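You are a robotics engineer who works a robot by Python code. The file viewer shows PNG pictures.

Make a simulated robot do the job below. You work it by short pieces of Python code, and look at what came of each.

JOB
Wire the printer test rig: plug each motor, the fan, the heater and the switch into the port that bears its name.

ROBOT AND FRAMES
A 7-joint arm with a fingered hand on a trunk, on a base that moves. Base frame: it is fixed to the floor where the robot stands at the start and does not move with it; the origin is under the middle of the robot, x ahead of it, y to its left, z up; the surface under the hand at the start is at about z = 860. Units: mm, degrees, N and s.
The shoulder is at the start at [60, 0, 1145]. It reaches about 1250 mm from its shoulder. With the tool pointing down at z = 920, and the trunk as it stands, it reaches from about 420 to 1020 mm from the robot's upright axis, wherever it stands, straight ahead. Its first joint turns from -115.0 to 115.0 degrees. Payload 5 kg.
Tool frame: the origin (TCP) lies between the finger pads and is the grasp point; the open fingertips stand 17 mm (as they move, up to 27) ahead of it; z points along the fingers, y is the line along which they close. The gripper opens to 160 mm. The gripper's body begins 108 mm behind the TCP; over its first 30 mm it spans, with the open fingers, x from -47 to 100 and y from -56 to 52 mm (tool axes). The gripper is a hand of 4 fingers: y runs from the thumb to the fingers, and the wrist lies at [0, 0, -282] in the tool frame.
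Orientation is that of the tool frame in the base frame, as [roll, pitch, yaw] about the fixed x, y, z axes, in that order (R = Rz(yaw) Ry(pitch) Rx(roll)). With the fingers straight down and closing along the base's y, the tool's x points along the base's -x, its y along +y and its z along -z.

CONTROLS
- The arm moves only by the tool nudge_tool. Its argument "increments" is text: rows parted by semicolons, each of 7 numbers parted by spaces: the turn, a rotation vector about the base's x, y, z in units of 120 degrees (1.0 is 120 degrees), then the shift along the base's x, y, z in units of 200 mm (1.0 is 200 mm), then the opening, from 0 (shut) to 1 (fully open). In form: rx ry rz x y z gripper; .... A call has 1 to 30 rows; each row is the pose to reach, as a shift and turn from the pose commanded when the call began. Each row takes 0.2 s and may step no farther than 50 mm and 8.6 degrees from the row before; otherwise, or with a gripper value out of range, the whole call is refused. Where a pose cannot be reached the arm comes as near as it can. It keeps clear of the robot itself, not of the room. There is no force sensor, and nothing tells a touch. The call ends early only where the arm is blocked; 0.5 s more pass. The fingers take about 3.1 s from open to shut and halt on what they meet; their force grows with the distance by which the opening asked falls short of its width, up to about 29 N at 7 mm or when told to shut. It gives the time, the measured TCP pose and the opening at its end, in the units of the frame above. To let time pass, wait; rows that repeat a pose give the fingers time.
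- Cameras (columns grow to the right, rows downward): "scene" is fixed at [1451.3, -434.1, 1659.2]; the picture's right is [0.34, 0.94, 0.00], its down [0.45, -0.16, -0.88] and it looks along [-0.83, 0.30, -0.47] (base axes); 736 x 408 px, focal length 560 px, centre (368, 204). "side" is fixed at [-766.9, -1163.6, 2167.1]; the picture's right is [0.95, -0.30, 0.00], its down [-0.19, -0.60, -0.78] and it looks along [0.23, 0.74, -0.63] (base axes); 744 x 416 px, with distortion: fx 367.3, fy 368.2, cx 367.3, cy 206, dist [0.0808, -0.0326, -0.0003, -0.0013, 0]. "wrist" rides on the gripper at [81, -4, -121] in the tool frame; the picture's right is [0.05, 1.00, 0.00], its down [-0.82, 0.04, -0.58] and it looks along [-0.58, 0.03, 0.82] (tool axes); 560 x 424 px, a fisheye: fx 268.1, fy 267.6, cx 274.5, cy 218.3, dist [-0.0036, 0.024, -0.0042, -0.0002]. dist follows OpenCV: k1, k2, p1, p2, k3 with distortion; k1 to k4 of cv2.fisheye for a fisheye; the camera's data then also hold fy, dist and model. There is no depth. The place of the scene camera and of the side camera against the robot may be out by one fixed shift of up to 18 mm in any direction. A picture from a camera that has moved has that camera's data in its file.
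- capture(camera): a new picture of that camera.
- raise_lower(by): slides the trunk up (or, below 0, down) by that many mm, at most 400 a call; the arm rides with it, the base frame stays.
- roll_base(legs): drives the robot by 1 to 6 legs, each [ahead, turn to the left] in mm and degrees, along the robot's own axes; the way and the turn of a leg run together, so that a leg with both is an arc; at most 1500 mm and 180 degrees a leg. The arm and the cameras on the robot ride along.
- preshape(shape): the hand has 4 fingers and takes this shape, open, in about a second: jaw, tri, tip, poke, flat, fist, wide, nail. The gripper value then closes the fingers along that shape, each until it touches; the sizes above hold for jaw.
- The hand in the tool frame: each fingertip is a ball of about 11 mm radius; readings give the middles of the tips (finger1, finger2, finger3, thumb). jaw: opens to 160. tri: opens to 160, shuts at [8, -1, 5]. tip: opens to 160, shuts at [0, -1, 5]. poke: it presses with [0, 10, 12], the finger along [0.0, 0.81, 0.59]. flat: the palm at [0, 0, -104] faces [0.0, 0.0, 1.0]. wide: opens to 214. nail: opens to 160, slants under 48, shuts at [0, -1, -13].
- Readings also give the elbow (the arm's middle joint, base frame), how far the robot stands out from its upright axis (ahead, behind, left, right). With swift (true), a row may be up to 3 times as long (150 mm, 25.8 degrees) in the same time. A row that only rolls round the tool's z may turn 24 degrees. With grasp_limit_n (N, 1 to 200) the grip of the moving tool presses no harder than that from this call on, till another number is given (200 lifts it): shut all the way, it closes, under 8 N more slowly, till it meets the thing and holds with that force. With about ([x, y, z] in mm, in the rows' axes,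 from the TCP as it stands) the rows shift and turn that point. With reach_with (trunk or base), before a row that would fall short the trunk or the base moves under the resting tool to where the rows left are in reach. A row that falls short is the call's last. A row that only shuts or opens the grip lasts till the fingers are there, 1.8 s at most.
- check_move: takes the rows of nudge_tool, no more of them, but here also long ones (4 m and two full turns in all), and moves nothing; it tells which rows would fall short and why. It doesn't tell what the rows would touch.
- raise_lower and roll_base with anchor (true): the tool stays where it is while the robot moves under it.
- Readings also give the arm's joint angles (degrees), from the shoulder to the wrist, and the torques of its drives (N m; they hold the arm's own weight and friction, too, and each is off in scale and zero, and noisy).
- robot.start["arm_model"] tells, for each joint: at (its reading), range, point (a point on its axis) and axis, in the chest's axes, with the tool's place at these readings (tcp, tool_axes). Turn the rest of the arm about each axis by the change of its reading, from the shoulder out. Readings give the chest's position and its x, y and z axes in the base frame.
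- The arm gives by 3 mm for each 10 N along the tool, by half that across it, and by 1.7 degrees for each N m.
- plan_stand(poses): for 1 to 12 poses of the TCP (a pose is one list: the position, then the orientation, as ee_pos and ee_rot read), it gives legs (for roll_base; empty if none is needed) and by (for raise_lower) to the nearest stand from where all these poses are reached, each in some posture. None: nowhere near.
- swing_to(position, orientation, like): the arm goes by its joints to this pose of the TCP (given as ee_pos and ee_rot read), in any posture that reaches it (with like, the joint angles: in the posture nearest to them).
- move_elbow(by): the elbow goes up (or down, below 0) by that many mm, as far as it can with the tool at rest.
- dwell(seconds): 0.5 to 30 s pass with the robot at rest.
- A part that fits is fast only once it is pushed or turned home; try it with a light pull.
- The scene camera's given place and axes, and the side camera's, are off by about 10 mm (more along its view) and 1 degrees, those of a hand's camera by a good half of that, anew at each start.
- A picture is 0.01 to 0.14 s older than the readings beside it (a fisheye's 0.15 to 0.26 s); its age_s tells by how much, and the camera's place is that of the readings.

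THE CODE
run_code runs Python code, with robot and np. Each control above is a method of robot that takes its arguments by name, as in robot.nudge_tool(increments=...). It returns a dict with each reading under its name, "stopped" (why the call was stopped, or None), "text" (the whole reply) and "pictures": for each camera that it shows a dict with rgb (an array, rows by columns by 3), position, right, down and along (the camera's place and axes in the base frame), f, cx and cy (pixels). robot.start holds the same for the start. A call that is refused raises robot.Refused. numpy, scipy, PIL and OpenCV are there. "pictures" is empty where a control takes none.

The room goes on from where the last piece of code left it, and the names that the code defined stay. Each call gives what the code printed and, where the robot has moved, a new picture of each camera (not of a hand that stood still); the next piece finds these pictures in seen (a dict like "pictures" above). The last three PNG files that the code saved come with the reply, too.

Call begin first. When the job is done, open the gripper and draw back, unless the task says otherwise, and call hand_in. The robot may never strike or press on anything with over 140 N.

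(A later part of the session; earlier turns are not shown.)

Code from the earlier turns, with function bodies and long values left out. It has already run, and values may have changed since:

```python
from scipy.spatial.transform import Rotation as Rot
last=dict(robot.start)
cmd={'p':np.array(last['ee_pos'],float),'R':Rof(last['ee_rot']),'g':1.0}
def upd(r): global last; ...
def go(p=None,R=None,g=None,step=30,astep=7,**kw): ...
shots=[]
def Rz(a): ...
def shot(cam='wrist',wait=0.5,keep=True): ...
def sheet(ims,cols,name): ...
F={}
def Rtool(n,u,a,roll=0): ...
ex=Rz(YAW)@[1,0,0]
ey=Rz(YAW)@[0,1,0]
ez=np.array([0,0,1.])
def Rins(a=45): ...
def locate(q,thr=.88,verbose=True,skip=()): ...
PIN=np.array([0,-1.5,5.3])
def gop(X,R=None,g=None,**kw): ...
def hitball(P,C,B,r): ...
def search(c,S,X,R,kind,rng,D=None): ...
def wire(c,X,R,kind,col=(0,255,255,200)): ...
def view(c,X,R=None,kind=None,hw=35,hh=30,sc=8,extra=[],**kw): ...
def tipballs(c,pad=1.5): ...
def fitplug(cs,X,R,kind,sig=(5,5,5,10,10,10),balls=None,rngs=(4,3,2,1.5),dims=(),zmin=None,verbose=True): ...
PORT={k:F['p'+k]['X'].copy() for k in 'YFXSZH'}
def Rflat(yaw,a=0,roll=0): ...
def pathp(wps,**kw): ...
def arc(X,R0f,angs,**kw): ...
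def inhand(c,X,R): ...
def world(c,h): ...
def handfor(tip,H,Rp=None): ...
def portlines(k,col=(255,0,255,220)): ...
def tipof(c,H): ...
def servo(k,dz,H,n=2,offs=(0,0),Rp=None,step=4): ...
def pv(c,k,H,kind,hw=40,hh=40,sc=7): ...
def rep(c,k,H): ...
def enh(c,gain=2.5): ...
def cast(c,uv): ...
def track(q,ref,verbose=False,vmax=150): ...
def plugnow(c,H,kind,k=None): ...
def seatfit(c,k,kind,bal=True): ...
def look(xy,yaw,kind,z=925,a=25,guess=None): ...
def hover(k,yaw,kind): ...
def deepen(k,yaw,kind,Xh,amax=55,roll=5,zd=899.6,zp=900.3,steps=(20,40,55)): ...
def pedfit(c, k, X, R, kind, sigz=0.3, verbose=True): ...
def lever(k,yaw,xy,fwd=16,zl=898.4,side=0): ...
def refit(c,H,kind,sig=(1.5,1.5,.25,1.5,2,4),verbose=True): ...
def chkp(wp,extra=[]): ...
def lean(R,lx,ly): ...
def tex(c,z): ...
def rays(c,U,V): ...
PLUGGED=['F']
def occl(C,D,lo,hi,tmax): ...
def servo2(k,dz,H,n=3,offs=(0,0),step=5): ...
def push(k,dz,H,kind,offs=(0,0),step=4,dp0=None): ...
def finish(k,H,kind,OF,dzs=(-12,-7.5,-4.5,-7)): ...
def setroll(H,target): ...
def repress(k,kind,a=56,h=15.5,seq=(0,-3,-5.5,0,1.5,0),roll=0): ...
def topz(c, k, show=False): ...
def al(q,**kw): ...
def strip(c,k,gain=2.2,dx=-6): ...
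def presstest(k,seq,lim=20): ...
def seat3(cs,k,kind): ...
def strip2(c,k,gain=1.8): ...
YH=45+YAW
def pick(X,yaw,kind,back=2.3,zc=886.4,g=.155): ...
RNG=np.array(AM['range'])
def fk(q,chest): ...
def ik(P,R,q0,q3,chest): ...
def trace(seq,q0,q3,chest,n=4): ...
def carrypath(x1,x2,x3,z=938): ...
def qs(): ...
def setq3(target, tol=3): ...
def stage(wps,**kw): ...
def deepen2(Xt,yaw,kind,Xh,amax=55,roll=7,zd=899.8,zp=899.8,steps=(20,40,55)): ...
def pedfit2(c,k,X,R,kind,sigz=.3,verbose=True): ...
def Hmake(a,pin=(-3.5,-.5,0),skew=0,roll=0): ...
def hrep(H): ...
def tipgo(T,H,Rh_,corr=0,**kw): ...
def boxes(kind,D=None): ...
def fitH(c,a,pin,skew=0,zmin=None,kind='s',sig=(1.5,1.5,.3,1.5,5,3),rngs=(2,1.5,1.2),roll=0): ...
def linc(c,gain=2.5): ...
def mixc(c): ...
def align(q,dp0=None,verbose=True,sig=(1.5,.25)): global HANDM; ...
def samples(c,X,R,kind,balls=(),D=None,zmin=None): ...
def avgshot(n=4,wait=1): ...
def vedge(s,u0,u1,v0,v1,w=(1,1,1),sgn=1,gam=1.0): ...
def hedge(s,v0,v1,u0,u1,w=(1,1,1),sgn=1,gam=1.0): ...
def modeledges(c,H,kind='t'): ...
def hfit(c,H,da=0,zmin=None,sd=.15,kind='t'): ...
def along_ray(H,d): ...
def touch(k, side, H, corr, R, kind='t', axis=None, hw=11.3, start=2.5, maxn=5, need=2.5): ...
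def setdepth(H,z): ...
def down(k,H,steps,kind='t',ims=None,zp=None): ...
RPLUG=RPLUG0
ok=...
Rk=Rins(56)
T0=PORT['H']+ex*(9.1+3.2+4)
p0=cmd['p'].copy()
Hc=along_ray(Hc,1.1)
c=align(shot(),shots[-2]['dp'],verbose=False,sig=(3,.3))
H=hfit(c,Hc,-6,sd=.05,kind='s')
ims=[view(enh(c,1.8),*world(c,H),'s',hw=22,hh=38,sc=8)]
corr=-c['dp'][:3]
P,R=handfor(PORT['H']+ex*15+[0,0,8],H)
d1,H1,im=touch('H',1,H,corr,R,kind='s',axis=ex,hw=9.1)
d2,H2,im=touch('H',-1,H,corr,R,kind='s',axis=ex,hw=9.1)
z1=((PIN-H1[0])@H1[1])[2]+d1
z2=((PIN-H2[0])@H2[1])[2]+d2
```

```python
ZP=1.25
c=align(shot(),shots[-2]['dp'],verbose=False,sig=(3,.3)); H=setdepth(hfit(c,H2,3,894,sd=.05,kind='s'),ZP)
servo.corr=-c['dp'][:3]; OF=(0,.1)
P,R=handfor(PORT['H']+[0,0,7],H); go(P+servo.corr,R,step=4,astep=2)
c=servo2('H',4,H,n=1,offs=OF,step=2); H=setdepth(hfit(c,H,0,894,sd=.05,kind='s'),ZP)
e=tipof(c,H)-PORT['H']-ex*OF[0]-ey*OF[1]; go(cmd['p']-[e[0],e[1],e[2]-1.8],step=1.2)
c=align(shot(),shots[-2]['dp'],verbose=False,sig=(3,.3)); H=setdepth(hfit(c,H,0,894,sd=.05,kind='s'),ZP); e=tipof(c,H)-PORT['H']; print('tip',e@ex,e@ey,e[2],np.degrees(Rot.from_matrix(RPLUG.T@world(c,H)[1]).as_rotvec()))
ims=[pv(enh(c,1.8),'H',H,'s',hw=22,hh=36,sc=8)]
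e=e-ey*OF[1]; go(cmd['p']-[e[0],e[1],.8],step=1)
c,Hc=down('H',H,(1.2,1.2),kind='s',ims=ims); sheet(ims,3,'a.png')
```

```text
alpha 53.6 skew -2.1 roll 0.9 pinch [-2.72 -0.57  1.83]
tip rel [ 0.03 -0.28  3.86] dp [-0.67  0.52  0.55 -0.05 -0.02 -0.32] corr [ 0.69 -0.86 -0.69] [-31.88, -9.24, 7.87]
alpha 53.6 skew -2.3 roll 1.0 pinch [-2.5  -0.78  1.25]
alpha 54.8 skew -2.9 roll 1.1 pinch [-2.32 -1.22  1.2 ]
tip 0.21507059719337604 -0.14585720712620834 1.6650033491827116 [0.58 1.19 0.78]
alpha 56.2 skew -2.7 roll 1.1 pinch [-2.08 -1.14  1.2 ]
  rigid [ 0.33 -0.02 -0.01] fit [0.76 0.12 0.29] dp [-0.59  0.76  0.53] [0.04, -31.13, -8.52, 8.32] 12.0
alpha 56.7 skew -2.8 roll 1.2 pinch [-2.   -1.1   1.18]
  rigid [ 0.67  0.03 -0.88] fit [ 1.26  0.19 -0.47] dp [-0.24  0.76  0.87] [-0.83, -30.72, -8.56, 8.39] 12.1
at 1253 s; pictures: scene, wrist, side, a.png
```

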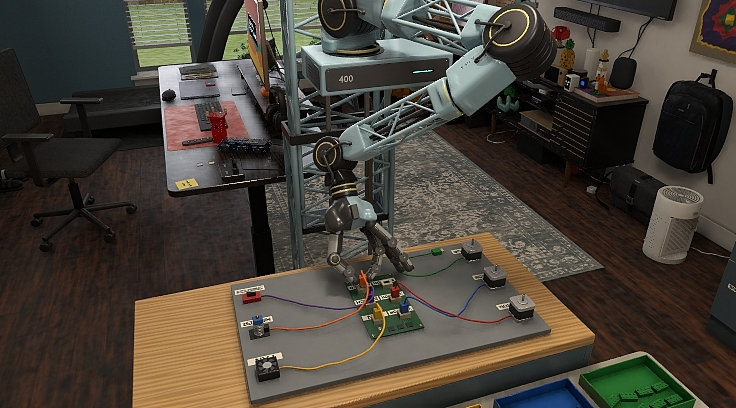

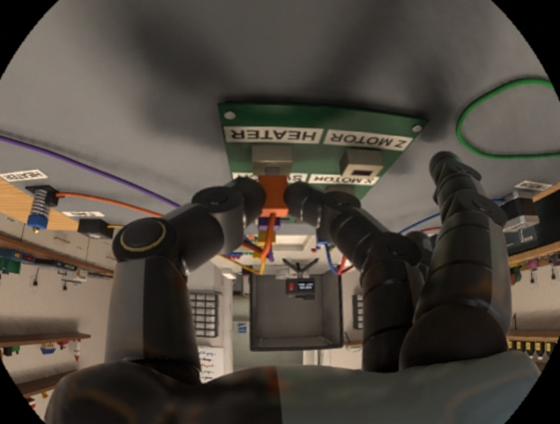

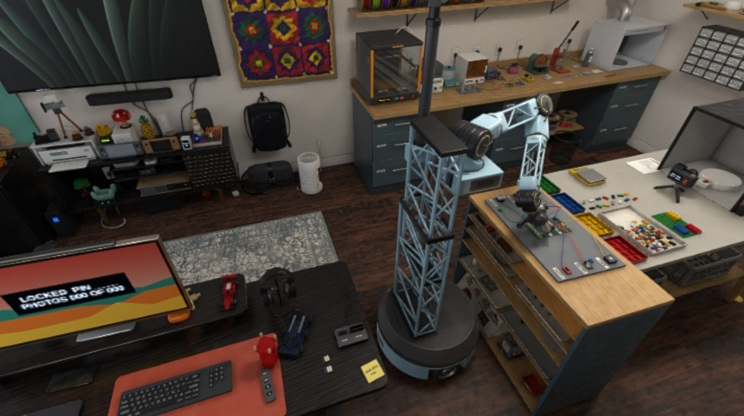

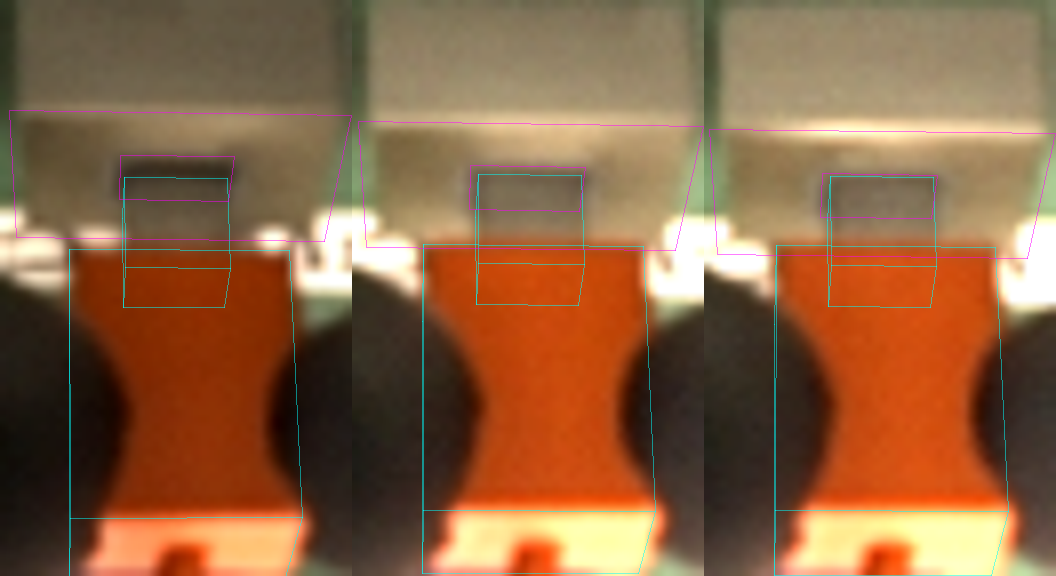

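```python
ims=[]; go(cmd['p']-ex*.7+[0,0,.3],step=1)
c,Hc=down('H',H,(.6,.9),kind='s',ims=ims); sheet(ims,3,'a.png')
```

```text
alpha 56.7 skew -2.8 roll 1.0 pinch [-1.92 -1.    1.18]
  rigid [ 0.19 -0.01 -0.95] fit [ 0.79  0.25 -0.46] dp [-0.05  0.71  1.09] [0.12, -29.82, -8.66, 8.14] 12.1
alpha 55.5 skew -3.3 roll 1.2 pinch [-0.69 -0.99  1.2 ]
  rigid [-0.11  0.08 -2.15] fit [ 0.05  0.2  -0.46] dp [-0.34  0.86  0.79] [-0.66, -30.2, -8.89, 6.79] 12.2
caught
at 1255 s; pictures: scene, wrist, side, a.png
```

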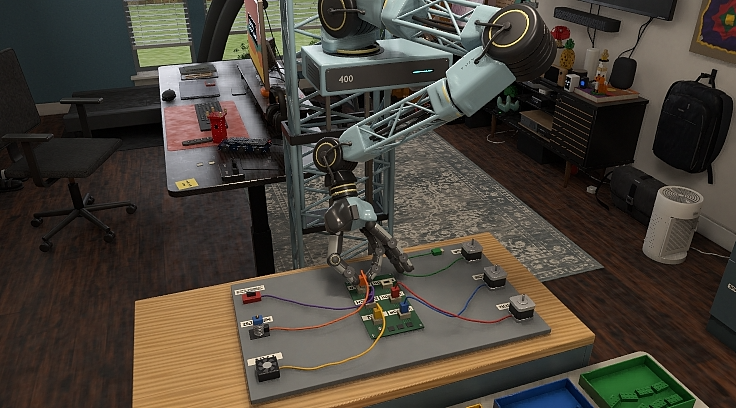

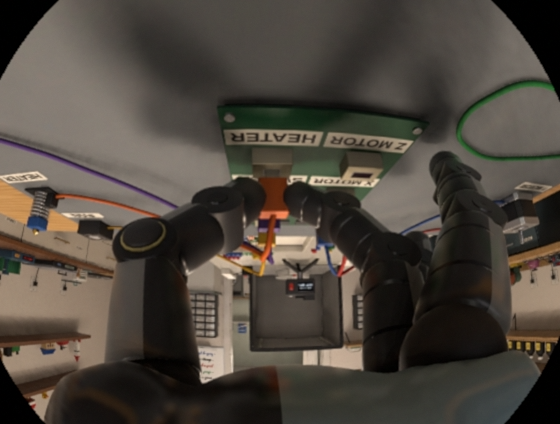

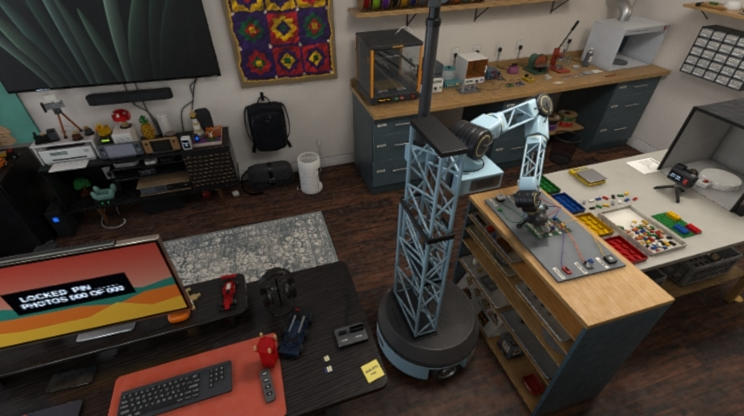

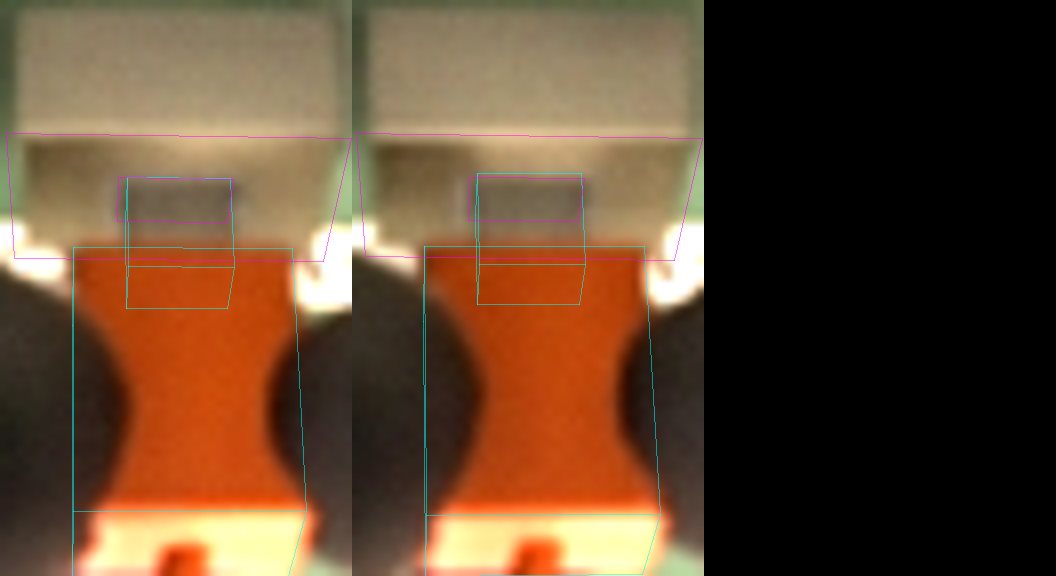

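```python
go(cmd['p']+[0,0,.6],step=1); go(g=0.03,grasp_limit_n=14)
c=align(shot(),shots[-2]['dp'],verbose=False,sig=(3,.3)); H=hfit(c,Hc,0,894,sd=.05,kind='s'); X,R=world(c,H); f=tipof(c,H)-PORT['H']; pw=X-PORT['H']
print('tip',np.round([f@ex,f@ey,f[2]],2),'top',np.round([pw@ex,pw@ey],2),c['gap'],c['dp'][:3]); ims=[pv(enh(c,1.8),'H',H,'s',hw=22,hh=40,sc=8)]
sh=-np.clip(pw@ex,-.8,.8)*ex-np.clip(pw@ey,-.8,.8)*ey
go(cmd['p']+sh-[0,0,1],step=1); go(cmd['p']-[0,0,5.5],step=1)
c=align(shot(),shots[-2]['dp']+[0,0,2,0,0,0],verbose=False,sig=(4,.3)); Hc=hfit(c,H,0,894,sd=.05,kind='s'); f=tipof(c,Hc)-PORT['H']; e=tipof(c,H)-PORT['H']
print('rigid',np.round([e@ex,e@ey,e[2]],2),'fit',np.round([f@ex,f@ey,f[2]],2),'dp',np.round(c['dp'][:3],2),last['joint torques'][:4],c['gap']); ims.append(pv(enh(c,1.8),'H',Hc,'s',hw=22,hh=40,sc=8))
sheet(ims,2,'a.png')
```

```text
alpha 56.3 skew -3.6 roll 1.2 pinch [-1.05 -0.82  1.18]
tip [ 0.12  0.18 -0.41] top [-0.8   0.68] 10.3 [-0.55  0.81  0.56]
alpha 54.3 skew -3.4 roll 1.4 pinch [-0.2  -0.34  1.19]
rigid [ 1.05 -0.3  -4.08] fit [ 0.39  0.25 -3.31] dp [-0.34  0.93  3.42] [0.93, -28.7, -7.47, 7.15] 10.6
at 1259 s; pictures: scene, wrist, side, a.png
```

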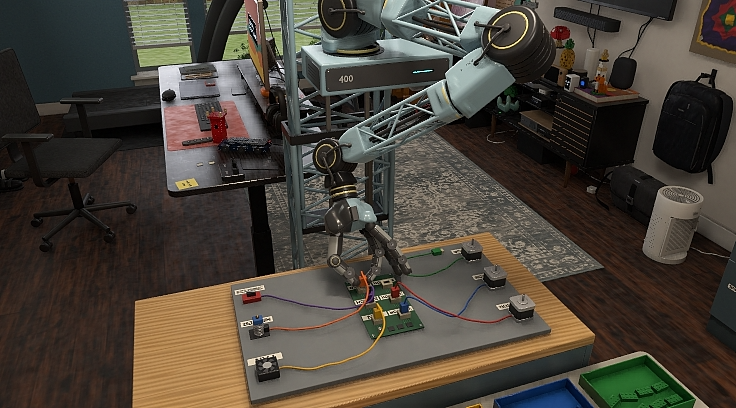

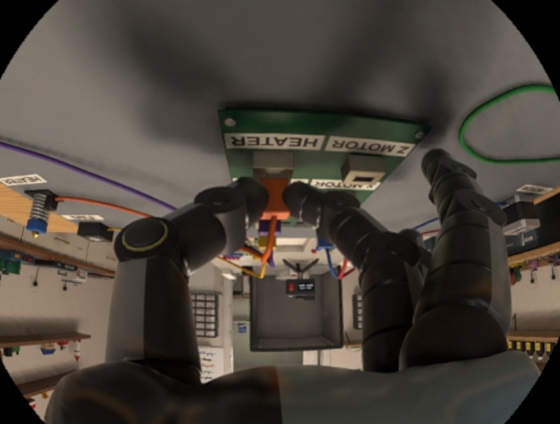

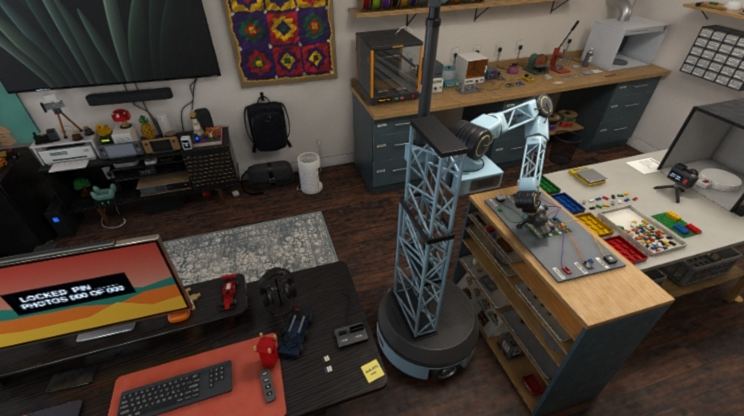

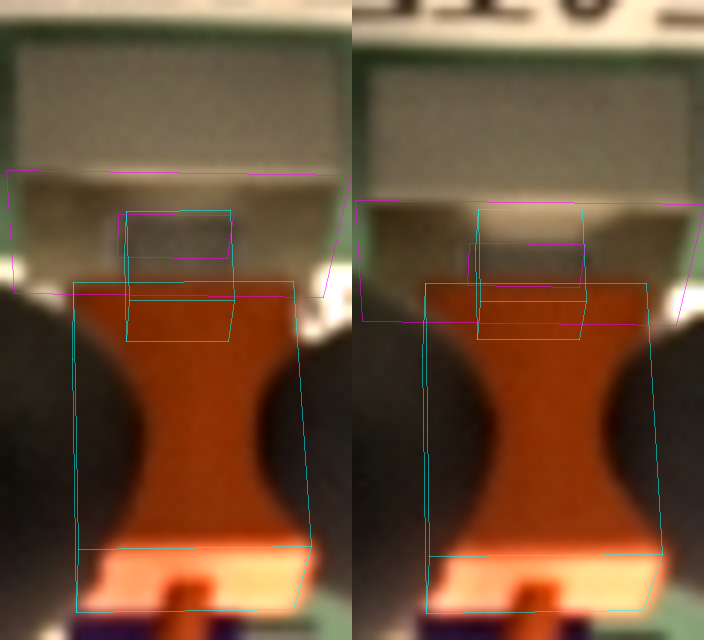

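```python
ims=[]
for d in (1.5,1.5):
    go(cmd['p']-[0,0,d]-ex*.15,step=1)
    c=al(shot()); Hc=hfit(c,Hc,0,894,sd=.05,kind='s'); f=tipof(c,Hc)-PORT['H']
    print('fit',np.round([f@ex,f@ey,f[2]],2),'dp',np.round(c['dp'][:3],2),last['joint torques'][:4],c['gap'],topz(c,'H')); ims.append(strip(c,'H',1.8))
sheet(ims,2,'a.png')
```

```text
alpha 56.3 skew -3.9 roll 1.2 pinch [-0.27 -0.34  1.18]
fit [ 0.73  0.35 -5.01] dp [-0.51  1.16  3.22] [-0.22, -28.36, -7.78, 6.91] 10.6 [23.3 -1.3]
alpha 56.3 skew -3.3 roll 1.3 pinch [-0.37 -0.21  1.18]
fit [-0.48  0.33 -5.17] dp [-1.61  0.96  4.65] [0.12, -28.73, -6.78, 6.88] 10.6 [22.7 -0.9]
at 1261 s; pictures: scene, wrist, side, a.png
```

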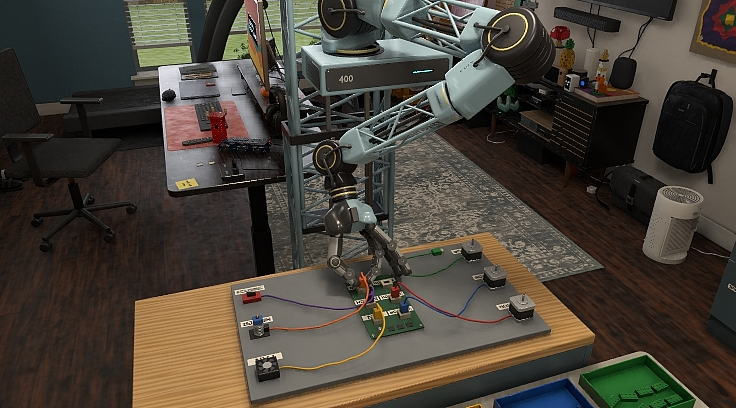

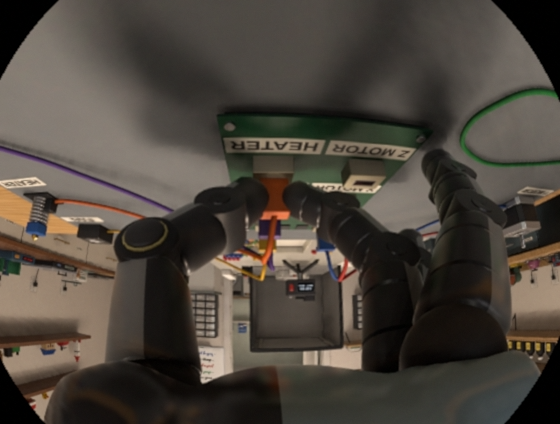

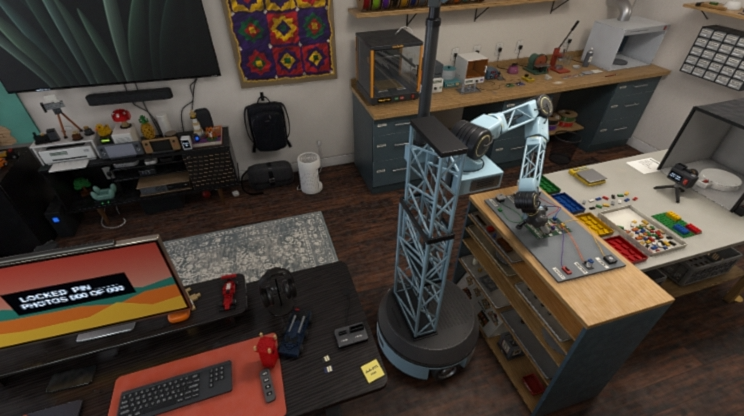

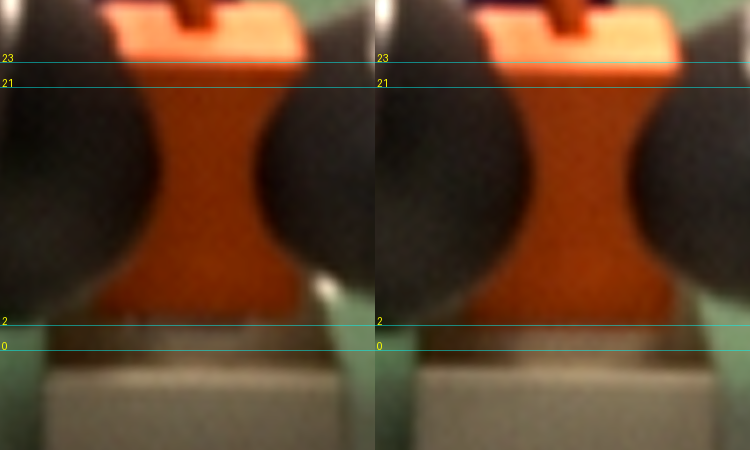

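```python
go(cmd['p']+[0,0,3.5],step=1.5); go(g=.16); c=al(shot(wait=1)); print('released',topz(c,'H'),c['dp'])
if 'H' not in PLUGGED: PLUGGED.append('H')
gop(PORT['H']+[0,-.3,17.5]-c['dp'][:3],Rtool(-ez,-ex,57),step=2,astep=2)
c=presstest('H',[-4,-7,-9.5,-11,-5,-3],lim=28)
```

```text
released [23.1 -0.4] [-1.39  0.94  0.83 -0.03 -0.18 -0.26]
before [22.8 -0.9] [-0.67  0.21  0.67]
-4 defl [0.66 0.36 2.34] top [22.3 -1. ] 13.8 [-28.69, -6.91, 7.74]
-7 defl [ 0.09 -0.38  4.57] top [21.8 -1. ] 13.9 [-26.66, -5.66, 7.93]
-9.5 defl [ 1.38 -0.39  5.51] top [21.3 -1. ] 14.3 [-23.58, -2.03, 8.36]
-11 defl [ 1.51 -0.29  6.71] top [21.4 -1.2] 14.4 [-23.11, -0.99, 7.51]
-5 defl [ 0.06 -0.21  2.58] top [21.7 -1. ] 14.3 [-26.88, -6.25, 8.21]
-3 defl [ 0.65 -0.09  0.45] top [21.5 -0.8] 14.4 [-29.45, -9.01, 8.75]
after [21.8 -0.4]
at 1277 s; pictures: scene, wrist, side, a.png
```

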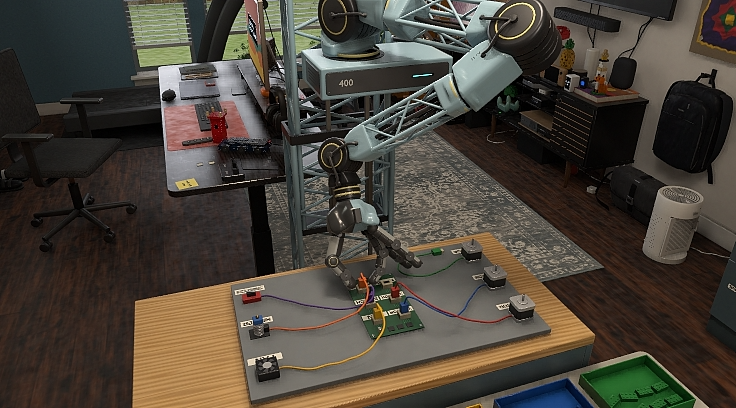

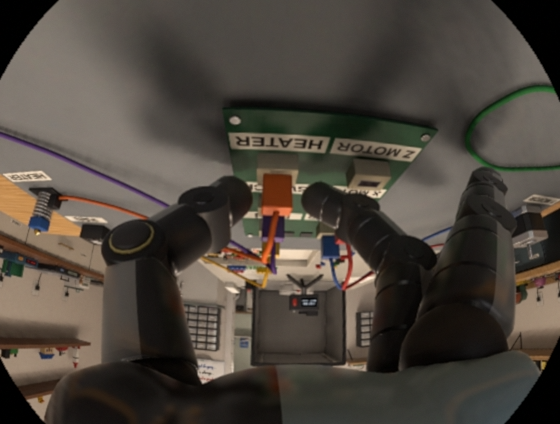

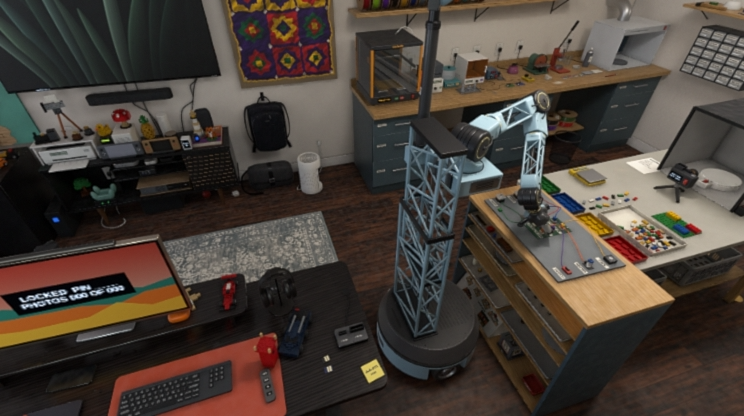

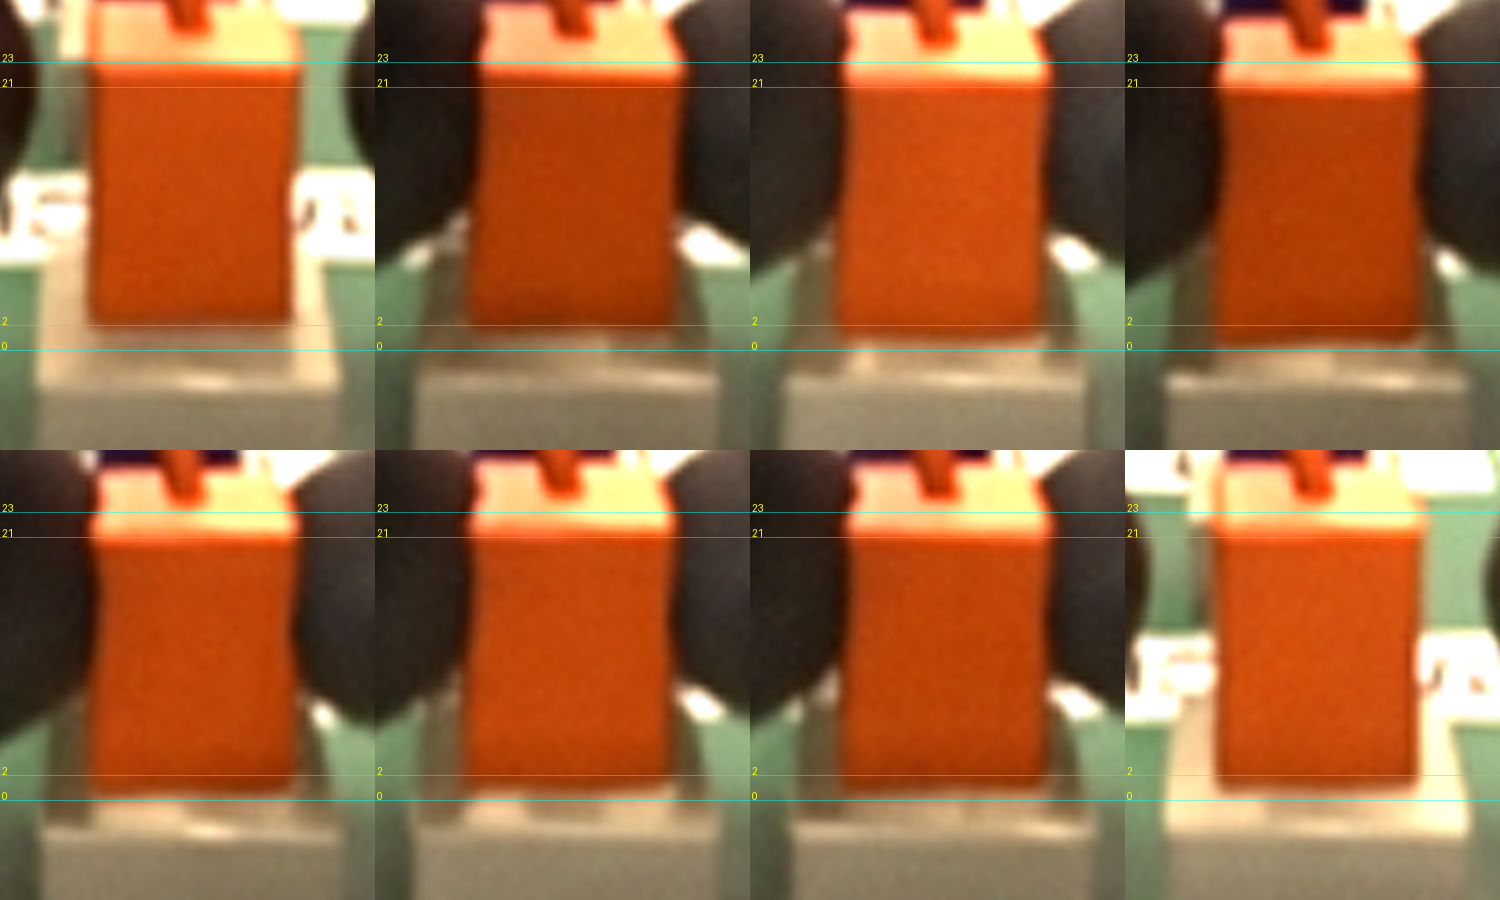

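```python
go(cmd['p']+[0,-.4,1.5],step=1.5)
c=presstest('H',[0,1.5,2.5,0,-6.5,-1],lim=20)
go(cmd['p']-cmd['R'][:,2]*40,step=6); go(cmd['p']+[0,0,25],step=10); c=al(shot())
print({k:topz(c,k) for k in 'HS'},qs())
```

```text
before [21.7 -0.5] [-0.66  0.86  0.17]
0 defl [ 0.88 -0.08 -1.  ] top [21.3 -1.1] 16.0 [-31.0, -10.61, 8.71]
1.5 defl [ 1.03 -0.   -2.09] top [21.6 -1.2] 16.0 [-33.08, -12.05, 7.9]
2.5 defl [ 0.2  -0.4  -1.22] top [23.1 -0.9] 15.8 [-33.2, -12.1, 8.28]
0 defl [ 0.28 -0.16  0.01] top [22.2 -1.4] 15.7 [-31.69, -10.6, 8.31]
-6.5 defl [ 0.07 -0.22  4.91] top [21.9 -0.9] 16.6 [-25.59, -4.58, 7.77]
-1 defl [ 0.28 -0.63  0.12] top [21.6 -1.1] 16.3 [-30.81, -10.2, 7.95]
after [21.6 -0.5]
{'H': array([21.5, -0.1]), 'S': array([21.6, -0.3])} [-27.7  80.1 -44.3 146.6 -27.2 -79.2 -44. ]
at 1293 s; pictures: scene, wrist, side, a.png
```

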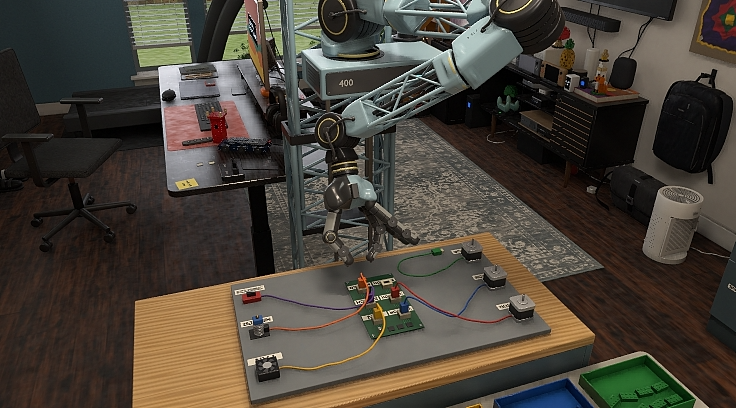

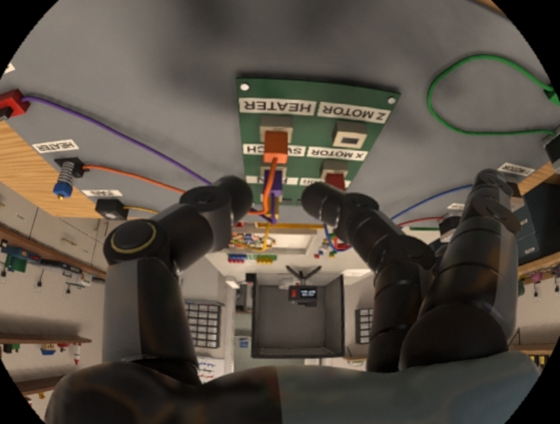

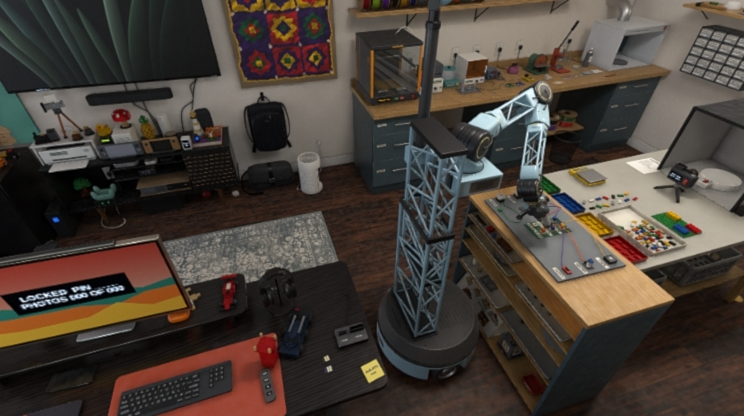

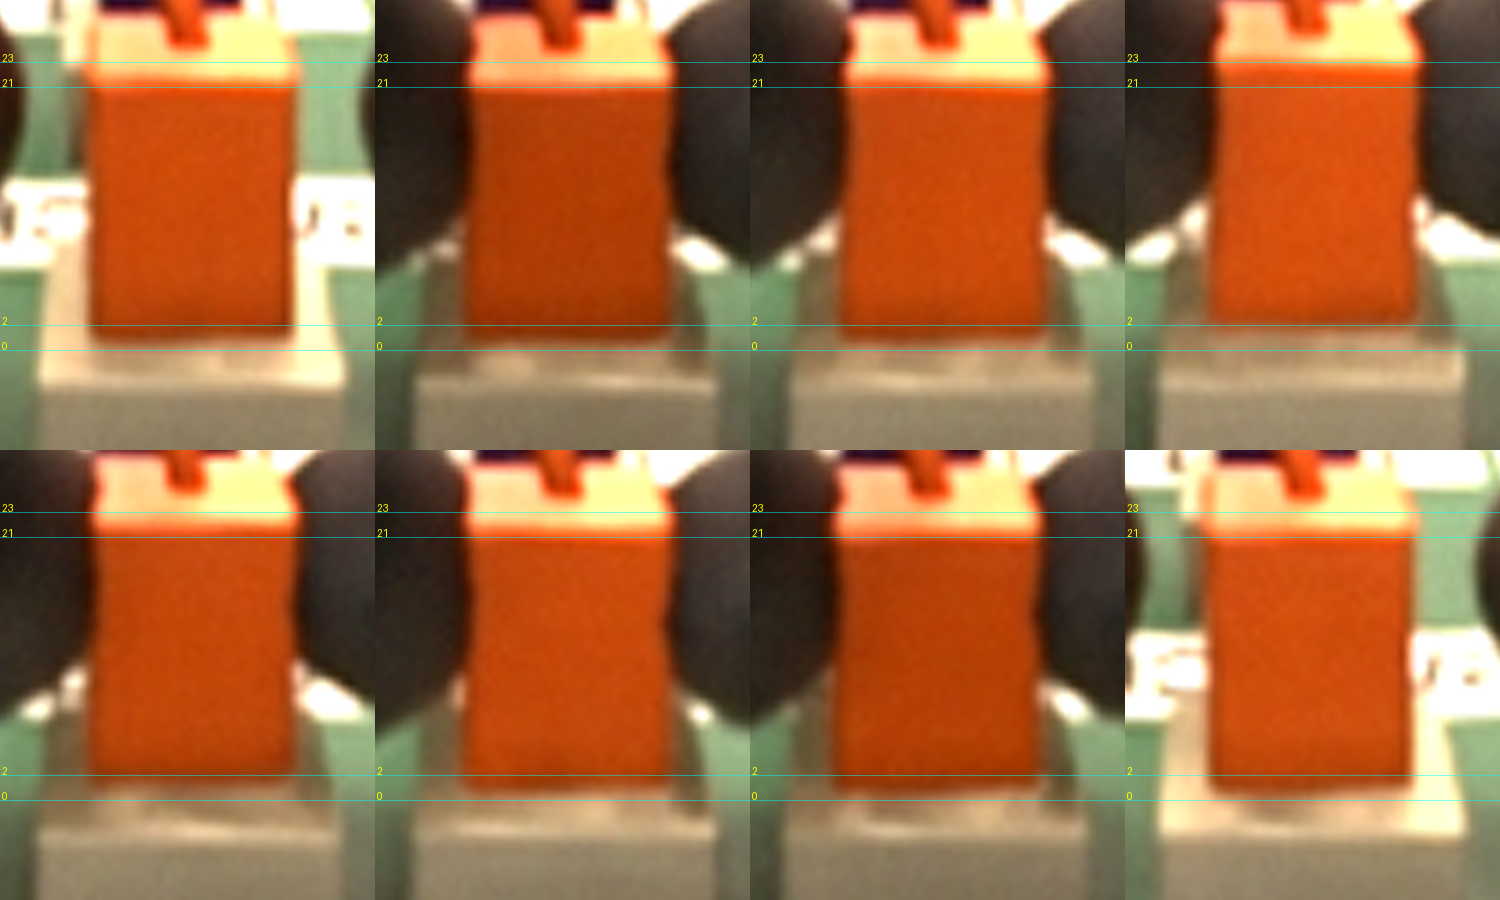

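```python
ch=np.array(last['chest position']); Zx,Zy=PORT['Z'][:2]
seqg=[([480,0,1030],Rins(65)),([450,60,1000],Rflat(130,0)),([410,96,930],Rflat(88.55)),([410,96,887],Rflat(88.55)),([420,50,938],Rflat(130)),([440,0,945],Rflat(180)),([470,-40,950],Rflat(230)),([Zx,Zy,930],Rflat(268.55)),([Zx,Zy,901],Rflat(268.55)),([Zx,Zy,901],Rflat(268.55,52,7)),([490,-55,950],Rflat(268.55,35,4)),([490,-60,950],lean(Rflat(235),-22,15)),([500,-68,950],lean(Rflat(205),-26,5)),([512,-70,935],Rins(56)),([501,-70,905],Rins(56))]
q0=qs()
for q3 in np.arange(-35,36,10): q0,_=ik(np.array([500,-40,1020.]),Rins(60),q0,q3,ch)
print(q0); trace(seqg,q0,35,ch); qlike=q0.copy()
```

```text
[  43.31   56.24   35.    149.85   19.35  -51.25 -134.  ]
[ 480    0 1030] [  34.   51.   35.  151.   28.  -47. -130.] 0.0 [ 410. -210. 1697.] OUT
[ 450   60 1000] [  24.   50.   35.  140.   82.  -26. -121.] 0.0 [ 439. -142. 1703.] 
[410  96 930] [ 21.  63.  35. 140.  63. -35. -60.] 0.0 [ 498. -139. 1606.] 
[410  96 887] [ 23.  70.  35. 137.  58. -39. -59.] 0.0 [ 513. -161. 1545.] 
[420  50 938] [  28.   61.   35.  140.   64.  -34. -109.] 0.0 [ 473. -189. 1618.] 
[440   0 945] [  35.   60.   35.  139.   68.  -32. -170.] 0.0 [ 442. -234. 1630.] 
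[470 -40 950] [  39.   58.   35.  135.   75.  -30. -232.] 0.0 [ 419. -260. 1640.] OUT
[501. -70. 930.] [  42.   61.   35.  130.   79.  -31. -280.] 0.0 [ 413. -286. 1617.] OUT
[501. -70. 901.] [  43.   66.   35.  128.   75.  -33. -278.] 0.0 [ 420. -300. 1582.] OUT
[501. -70. 901.] [  16.   81.   35.  114.   88.  -87. -267.] 0.0 [ 545. -111. 1455.] OUT
[490 -55 950] [  20.   66.   35.  126.   89.  -67. -267.] 0.0 [ 511. -134. 1578.] OUT
[490 -60 950] [  36.   66.   35.  144.   40.  -63. -200.] 0.0 [ 457. -254. 1576.] OUT
[500 -68 950] [  46.   67.   35.  145.   25.  -56. -171.] 0.0 [ 404. -324. 1572.] 
[512 -70 935] [  55.   75.   35.  144.   10.  -60. -146.] 0.0 [ 364. -385. 1507.] 
[501 -70 905] [  58.   81.   35.  142.    7.  -63. -152.] 0.0 [ 342. -411. 1450.]
at 1293 s; pictures: none, as the robot has not moved
```

```python
YZ=313.55; nZ=Rz(YZ)@[1,0,0]; CZ=PORT['Z']+8.8*ex-11.4*ey; PZ=CZ-4.5*nZ
seqg=[([490,-40,1000],Rins(70)),([450,60,1000],Rflat(130,0)),([410,96,930],Rflat(88.55)),([410,96,887],Rflat(88.55)),([420,50,938],Rflat(130)),([440,0,945],Rflat(180)),([460,-40,950],Rflat(230)),([485,-60,960],Rflat(275)),([PZ[0],PZ[1],930],Rflat(YZ)),([PZ[0],PZ[1],901],Rflat(YZ)),([PZ[0],PZ[1],901],Rflat(YZ,25,1)),([PZ[0],PZ[1],901],Rflat(YZ,52,7)),([490,-55,950],Rflat(YZ,38,4)),([490,-60,955],lean(Rflat(270),-24,14)),([495,-62,955],lean(Rflat(225),-26,6)),([512,-70,935],Rins(56)),([501,-70,905],Rins(56))]
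for q3 in (-40,-25): print(q3); trace(seqg,qs(),q3,ch)
```

```text
-40
[ 490  -40 1000] [-34.  57. -40. 146. -39. -46. -38.] 0.0 [ 438.  219. 1653.] 
[ 450   60 1000] [-46.  53. -40. 139. -82. -31.  60.] 0.0 [ 368.  282. 1685.] 
[410  96 930] [-56.  66. -40. 140. -65. -41.  97.] 0.0 [ 343.  376. 1579.] 
[410  96 887] [-58.  74. -40. 137. -60. -45.  98.] 0.0 [ 339.  403. 1513.] 
[420  50 938] [-49.  65. -40. 140. -66. -40.  49.] 0.0 [ 388.  332. 1592.] 
[440   0 945] [-40.  63. -40. 139. -69. -38.  -6.] 0.0 [ 429.  274. 1606.] 
[460 -40 950] [-33.  62. -40. 137. -74. -36. -58.] 0.0 [ 455.  226. 1617.] 
[485 -60 960] [ -29.   60.  -40.  134.  -81.  -34. -100.] 0.0 [ 463.  196. 1632.] 
[507. -78. 930.] [ -27.   64.  -40.  129.  -80.  -36. -138.] 0.0 [ 485.  188. 1594.] 
[507. -78. 901.] [ -28.   69.  -40.  127.  -76.  -38. -140.] 0.0 [ 494.  200. 1557.] 
[507. -78. 901.] [ -46.   76.  -40.  136.  -25.  -34. -167.] 0.0 [ 424.  333. 1494.] 
[507. -78. 901.] [ -73.   95.  -40.  133.   13.  -21. -172.] 0.0 [ 233.  464. 1329.] OUT
[490 -55 950] [ -60.   76.  -40.  141.   -2.  -27. -177.] 0.0 [ 329.  414. 1496.] OUT
[490 -60 955] [ -46.   71.  -40.  145.  -18.  -44. -128.] 0.0 [ 414.  327. 1543.] 
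[495 -62 955] [-39.  71. -40. 146. -24. -56. -86.] 0.0 [ 452.  280. 1544.] 
[512 -70 935] [-36.  79. -40. 144. -19. -72. -40.] 0.0 [ 477.  270. 1467.] 
[501 -70 905] [-40.  87. -40. 142. -16. -76. -34.] 0.0 [ 461.  300. 1402.] 
-25
[ 490  -40 1000] [-19.  49. -25. 146. -28. -37. -57.] 0.0 [ 447.  113. 1704.] 
[ 450   60 1000] [-32.  46. -25. 139. -82. -18.  56.] 0.0 [ 395.  191. 1728.] 
[410  96 930] [-41.  57. -25. 140. -56. -25.  82.] 0.0 [ 406.  275. 1644.] 
[410  96 887] [-42.  64. -25. 137. -52. -29.  80.] 0.0 [ 418.  299. 1590.] 
[420  50 938] [-33.  56. -25. 140. -58. -25.  34.] 0.0 [ 434.  225. 1654.] 
[440   0 945] [-25.  55. -25. 139. -63. -23. -19.] 0.0 [ 457.  166. 1664.] 
[460 -40 950] [-19.  54. -25. 137. -70. -21. -68.] 0.0 [ 468.  119. 1672.] 
[485 -60 960] [ -15.   52.  -25.  134.  -81.  -20. -105.] 0.0 [ 468.   95. 1683.] 
[507. -78. 930.] [ -13.   57.  -25.  129.  -82.  -21. -143.] 0.0 [ 490.   84. 1650.] 
[507. -78. 901.] [ -14.   61.  -25.  127.  -76.  -22. -148.] 0.0 [ 505.   91. 1618.] 
[507. -78. 901.] [ -29.   66.  -25.  136.    1.  -30. -205.] 0.0 [ 482.  212. 1574.] OUT
[507. -78. 901.] [ -50.   81.  -25.  133.   50.  -37. -224.] 0.0 [ 391.  373. 1449.] OUT
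[490 -55 950] [ -42.   65.  -25.  141.   30.  -32. -219.] 0.0 [ 418.  305. 1580.] OUT
[490 -60 955] [ -29.   61.  -25.  145.   -1.  -41. -157.] 0.0 [ 465.  204. 1619.] 
[495 -62 955] [ -22.   61.  -25.  146.  -13.  -49. -109.] 0.0 [ 488.  151. 1620.] 
[512 -70 935] [-17.  68. -25. 144. -16. -65. -63.] 0.0 [ 520.  122. 1561.] 
[501 -70 905] [-19.  73. -25. 142. -14. -69. -61.] 0.0 [ 529.  139. 1513.]
at 1293 s; pictures: none, as the robot has not moved
```

```python
def trace2(wps,q0,chest,n=4):
    q=np.array(q0,float); P0,R0,_=fk(q,chest); q30=q[2]
    for X,R,q3 in wps:
        P=np.array(X,float)-R@PIN; rv=Rot.from_matrix(R@R0.T).as_rotvec()
        for i in range(1,n+1):
            q,cst=ik(P0+(P-P0)*i/n,Rot.from_rotvec(rv*i/n).as_matrix()@R0,q,q30+(q3-q30)*i/n,chest)
        P0,R0,q30=P,R,q3; print(np.round(X),np.round(q),round(cst,2),np.round(fk(q,chest)[2][3]),'OUT' if ((q<RNG[:,0])|(q>RNG[:,1])).any() else '')
qst=np.array([-29,60,-40,134,-81,-34,-100.])
for yw,q3 in ((313.5,-52),(305,-48),(313.5,-58)):
    print(yw,q3); trace2([([PZ[0],PZ[1],901],Rflat(yw),q3),([PZ[0],PZ[1],901],Rflat(yw,20),q3),([PZ[0],PZ[1],901],Rflat(yw,35,3),q3),([PZ[0],PZ[1],901],Rflat(yw,45,5),q3),([490,-55,950],Rflat(yw,25,2),q3)],qst,ch)
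```

```text
313.5 -52
[507. -78. 901.] [ -39.   80.  -52.  127.  -73.  -54. -134.] 0.0 [ 466.  287. 1468.] 
[507. -78. 901.] [ -55.   88.  -52.  135.  -45.  -48. -140.] 0.0 [ 376.  389. 1401.] 
[507. -78. 901.] [ -72.  100.  -52.  136.  -35.  -41. -129.] 0.0 [ 243.  453. 1296.] 
[507. -78. 901.] [ -87.  112.  -52.  135.  -39.  -37. -109.] 0.0 [ 116.  450. 1195.] 
[490 -55 950] [ -61.   81.  -52.  141.  -44.  -40. -141.] 0.0 [ 329.  420. 1459.] 
305 -48
[507. -78. 901.] [ -35.   76.  -48.  127.  -75.  -48. -127.] 0.0 [ 478.  259. 1503.] 
[507. -78. 901.] [ -51.   82.  -48.  134.  -47.  -39. -135.] 0.0 [ 400.  365. 1452.] 
[507. -78. 901.] [ -65.   90.  -48.  134.  -36.  -29. -129.] 0.0 [ 300.  439. 1377.] 
[507. -78. 901.] [ -75.   98.  -48.  132.  -38.  -22. -117.] 0.0 [ 217.  466. 1311.] 
[490 -55 950] [ -57.   75.  -48.  139.  -45.  -30. -136.] 0.0 [ 353.  394. 1510.] 
313.5 -58
[507. -78. 901.] [ -44.   88.  -58.  127.  -71.  -64. -130.] 0.0 [ 442.  324. 1406.] 
[507. -78. 901.] [ -62.   98.  -58.  135.  -48.  -58. -128.] 0.0 [ 323.  416. 1316.] 
[507. -78. 901.] [ -83.  115.  -58.  136.  -43.  -54. -108.] 0.0 [ 149.  435. 1175.] 
[507. -78. 901.] [-104.  133.  -57.  135.  -50.  -58.  -82.] 1.27 [  11.  346. 1049.] 
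[490 -55 950] [ -68.   91.  -58.  141.  -49.  -49. -129.] 0.0 [ 280.  449. 1377.]
at 1293 s; pictures: none, as the robot has not moved
```

```python
go(g=.175,grasp_limit_n=200)
ok=stage([([495,-100,1000],Rins(70)),([480,-20,1000],Rflat(160,-5))],step=20,astep=6)
if ok:
    setq3(-42); ok=stage([([440,60,985],Rflat(120,0))],step=20,astep=6)
if ok:
    setq3(-42); ok=stage([([411,92,940],Rflat(88.55,12))],step=15,astep=6)
c=locate(shot(wait=1))
X,R=fitplug([c],[409.7,99,881],Rz(88.55),'m',sig=(4,4,.1,.3,.3,8),rngs=(3,2,1.5),balls=[tipballs(c)])
Xg=X; yg=np.degrees(np.arctan2(R[1,0],R[0,0]))%360; print(Xg,yg,qs())
view(enh(c,1.5),X,R,'m',hw=50,hh=40,sc=9).save('a.png')
```

```text
every row is in reach
[ 495 -100 1000] [-34.2  68.3 -50.5 143.8 -47.7 -58.2 -31.1] 26.6
every row is in reach
[ 480  -20 1000] [-36.2  54.6 -39.8 138.9 -70.9 -30.5  11.2] 26.6
every row is in reach
[440  60 985] [-32.3  49.4 -23.9 139.7 -70.6 -18.8  56. ] 26.6
  elbow by -62 None [-48.   57.5 -40.6 139.6 -76.  -34.5  66.3] [ 0.8   1.45 -8.6 ]
every row is in reach
[411  92 940] [-38.2  62.1 -31.4 141.  -61.1 -44.7  79.6] 26.6
loc [] dp [0. 0. 0. 0. 0. 0.] meas [ 0.53 -0.46 -7.98] rms None
fit [409.43  99.33 881.  ] d [ 0.32  0.28 -0.   -0.01  0.05  0.67] sd [0.16 0.27 0.1  0.3  0.3  1.13] med 0.046073476454917696 131
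[409.43  99.33 881.  ] 89.21812999774545 [-38.1  62.1 -31.4 141.  -61.2 -44.8  79.4]
at 1301 s; pictures: scene, wrist, side, a.png
```

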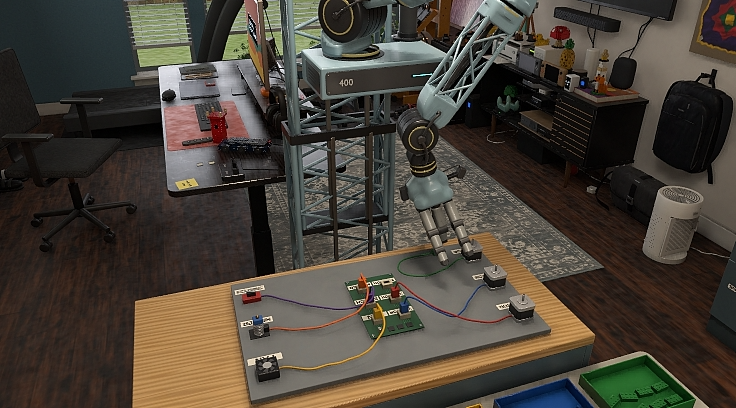

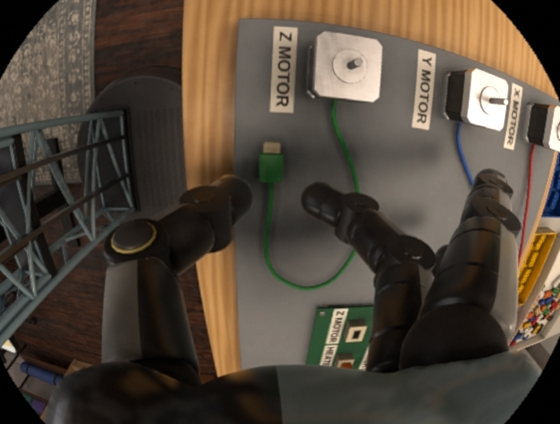

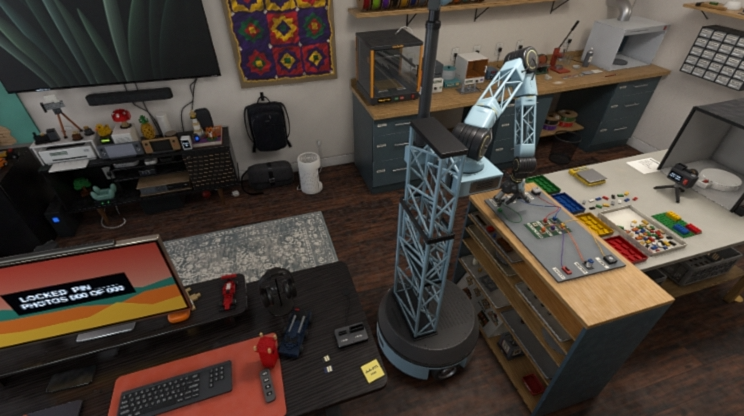

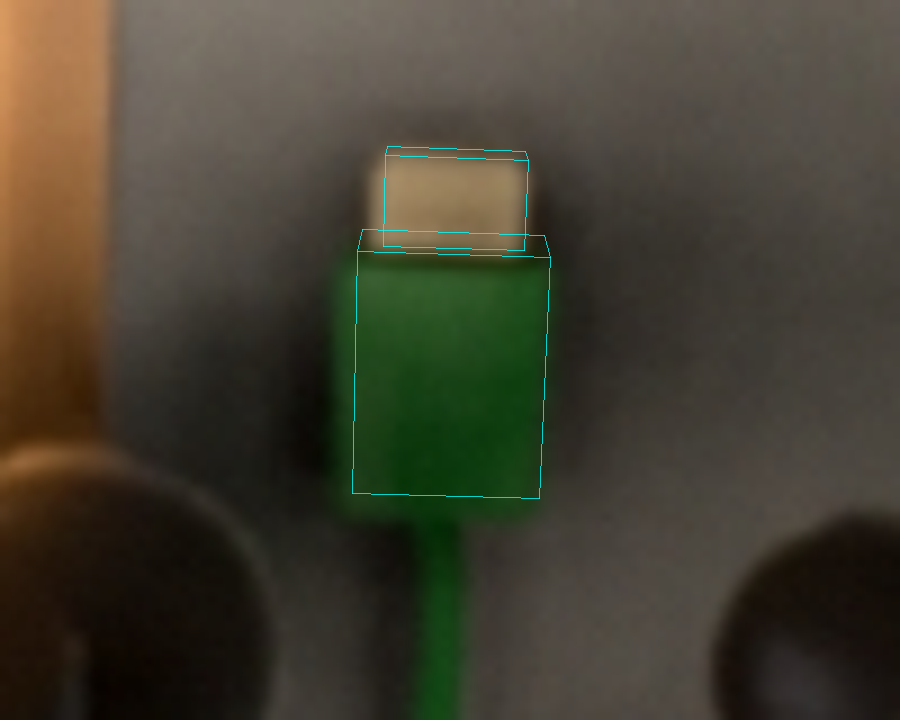

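```python
cmd['p']=cmd['p']+[0,0,-8.2]
def setq3(target,tol=3):
    q=qs(); ch=np.array(last['chest position'])
    if abs(q[2]-target)<tol: return
    P,R,pts=fk(q,ch); q2,_=ik(P,R,q,target,ch); by=fk(q2,ch)[2][3][2]-pts[3][2]
    r=upd(robot.move_elbow(by=float(by))); d=np.array(r['ee_pos'])-cmd['p']; print('  elbow by',round(by),r['stopped'],qs(),d)
    if np.abs(d).max()>3: cmd['p']=cmd['p']+np.where(np.abs(d)>3,d,0); print('  resynced')
print(last['text'],list(F))
c=locate(shot(),thr=.8)
X,R=fitplug([c],[409.7,99,881],Rz(88.55),'m',sig=(4,4,.1,.3,.3,8),rngs=(3,2,1.5),balls=[tipballs(c)])
Xg=X; yg=np.degrees(np.arctan2(R[1,0],R[0,0]))%360; print(Xg,yg,qs())
view(enh(c,1.5),X,R,'m',hw=50,hh=40,sc=9).save('a.png')
```

```text
t: 1301.3
ee_pos: [413.0, 90.4, 937.2]
ee_rot: [179.6, -11.9, 88.4]
finger_gap: 26.6
shape: tip
fingertips: [[29.7, 124.4, -15.3], [0.4, 24.0, 5.9], [-29.9, 122.8, -12.9], [-0.5, -25.2, 3.8]]
joint angles: [-38.1, 62.1, -31.4, 141.0, -61.2, -44.8, 79.4]
joint torques: [-0.04, -31.96, -6.34, 4.13, -0.29, -0.48, 0.3]
elbow: [434.6, 266.0, 1611.7]
trunk travel left (down, up): [-764.0, 226.0]
robot x, y, heading: [-1.4, 2.0, 0.2]
stands out: [554.0, 310.0, 353.0, 350.0]
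chest position: [-0.3, 0.7, 1408.7]
chest axes: [[1.0, 0.0, -0.0001], [0.0, 1.0, -0.0002], [0.0001, 0.0002, 1.0]] ['s1', 's2', 's3', 's4', 'lY', 'lF', 'lX', 'lS', 'lZ', 'lH', 'pY', 'pF', 'pX', 'pS', 'pZ', 'pH', 'mY', 'mX', 'mZ', 'mH', 'mF', 'mS']
loc ['s3', 'lZ', 'pZ', 'mY', 'mX'] dp [ 0.46 -0.75 -0.09  0.01 -0.05 -0.01] meas [ 0.43 -0.46  0.22] rms 0.11435853753490843
fit [409.    98.85 881.01] d [-0.17  0.7   0.01  0.    0.01 -0.48] sd [0.17 0.2  0.1  0.3  0.3  0.94] med 0.23620617553981096 131
[409.    98.85 881.01] 88.07488577072908 [-38.1  62.1 -31.4 141.  -61.2 -44.8  79.4]
at 1302 s; pictures: scene, wrist, side, a.png
```

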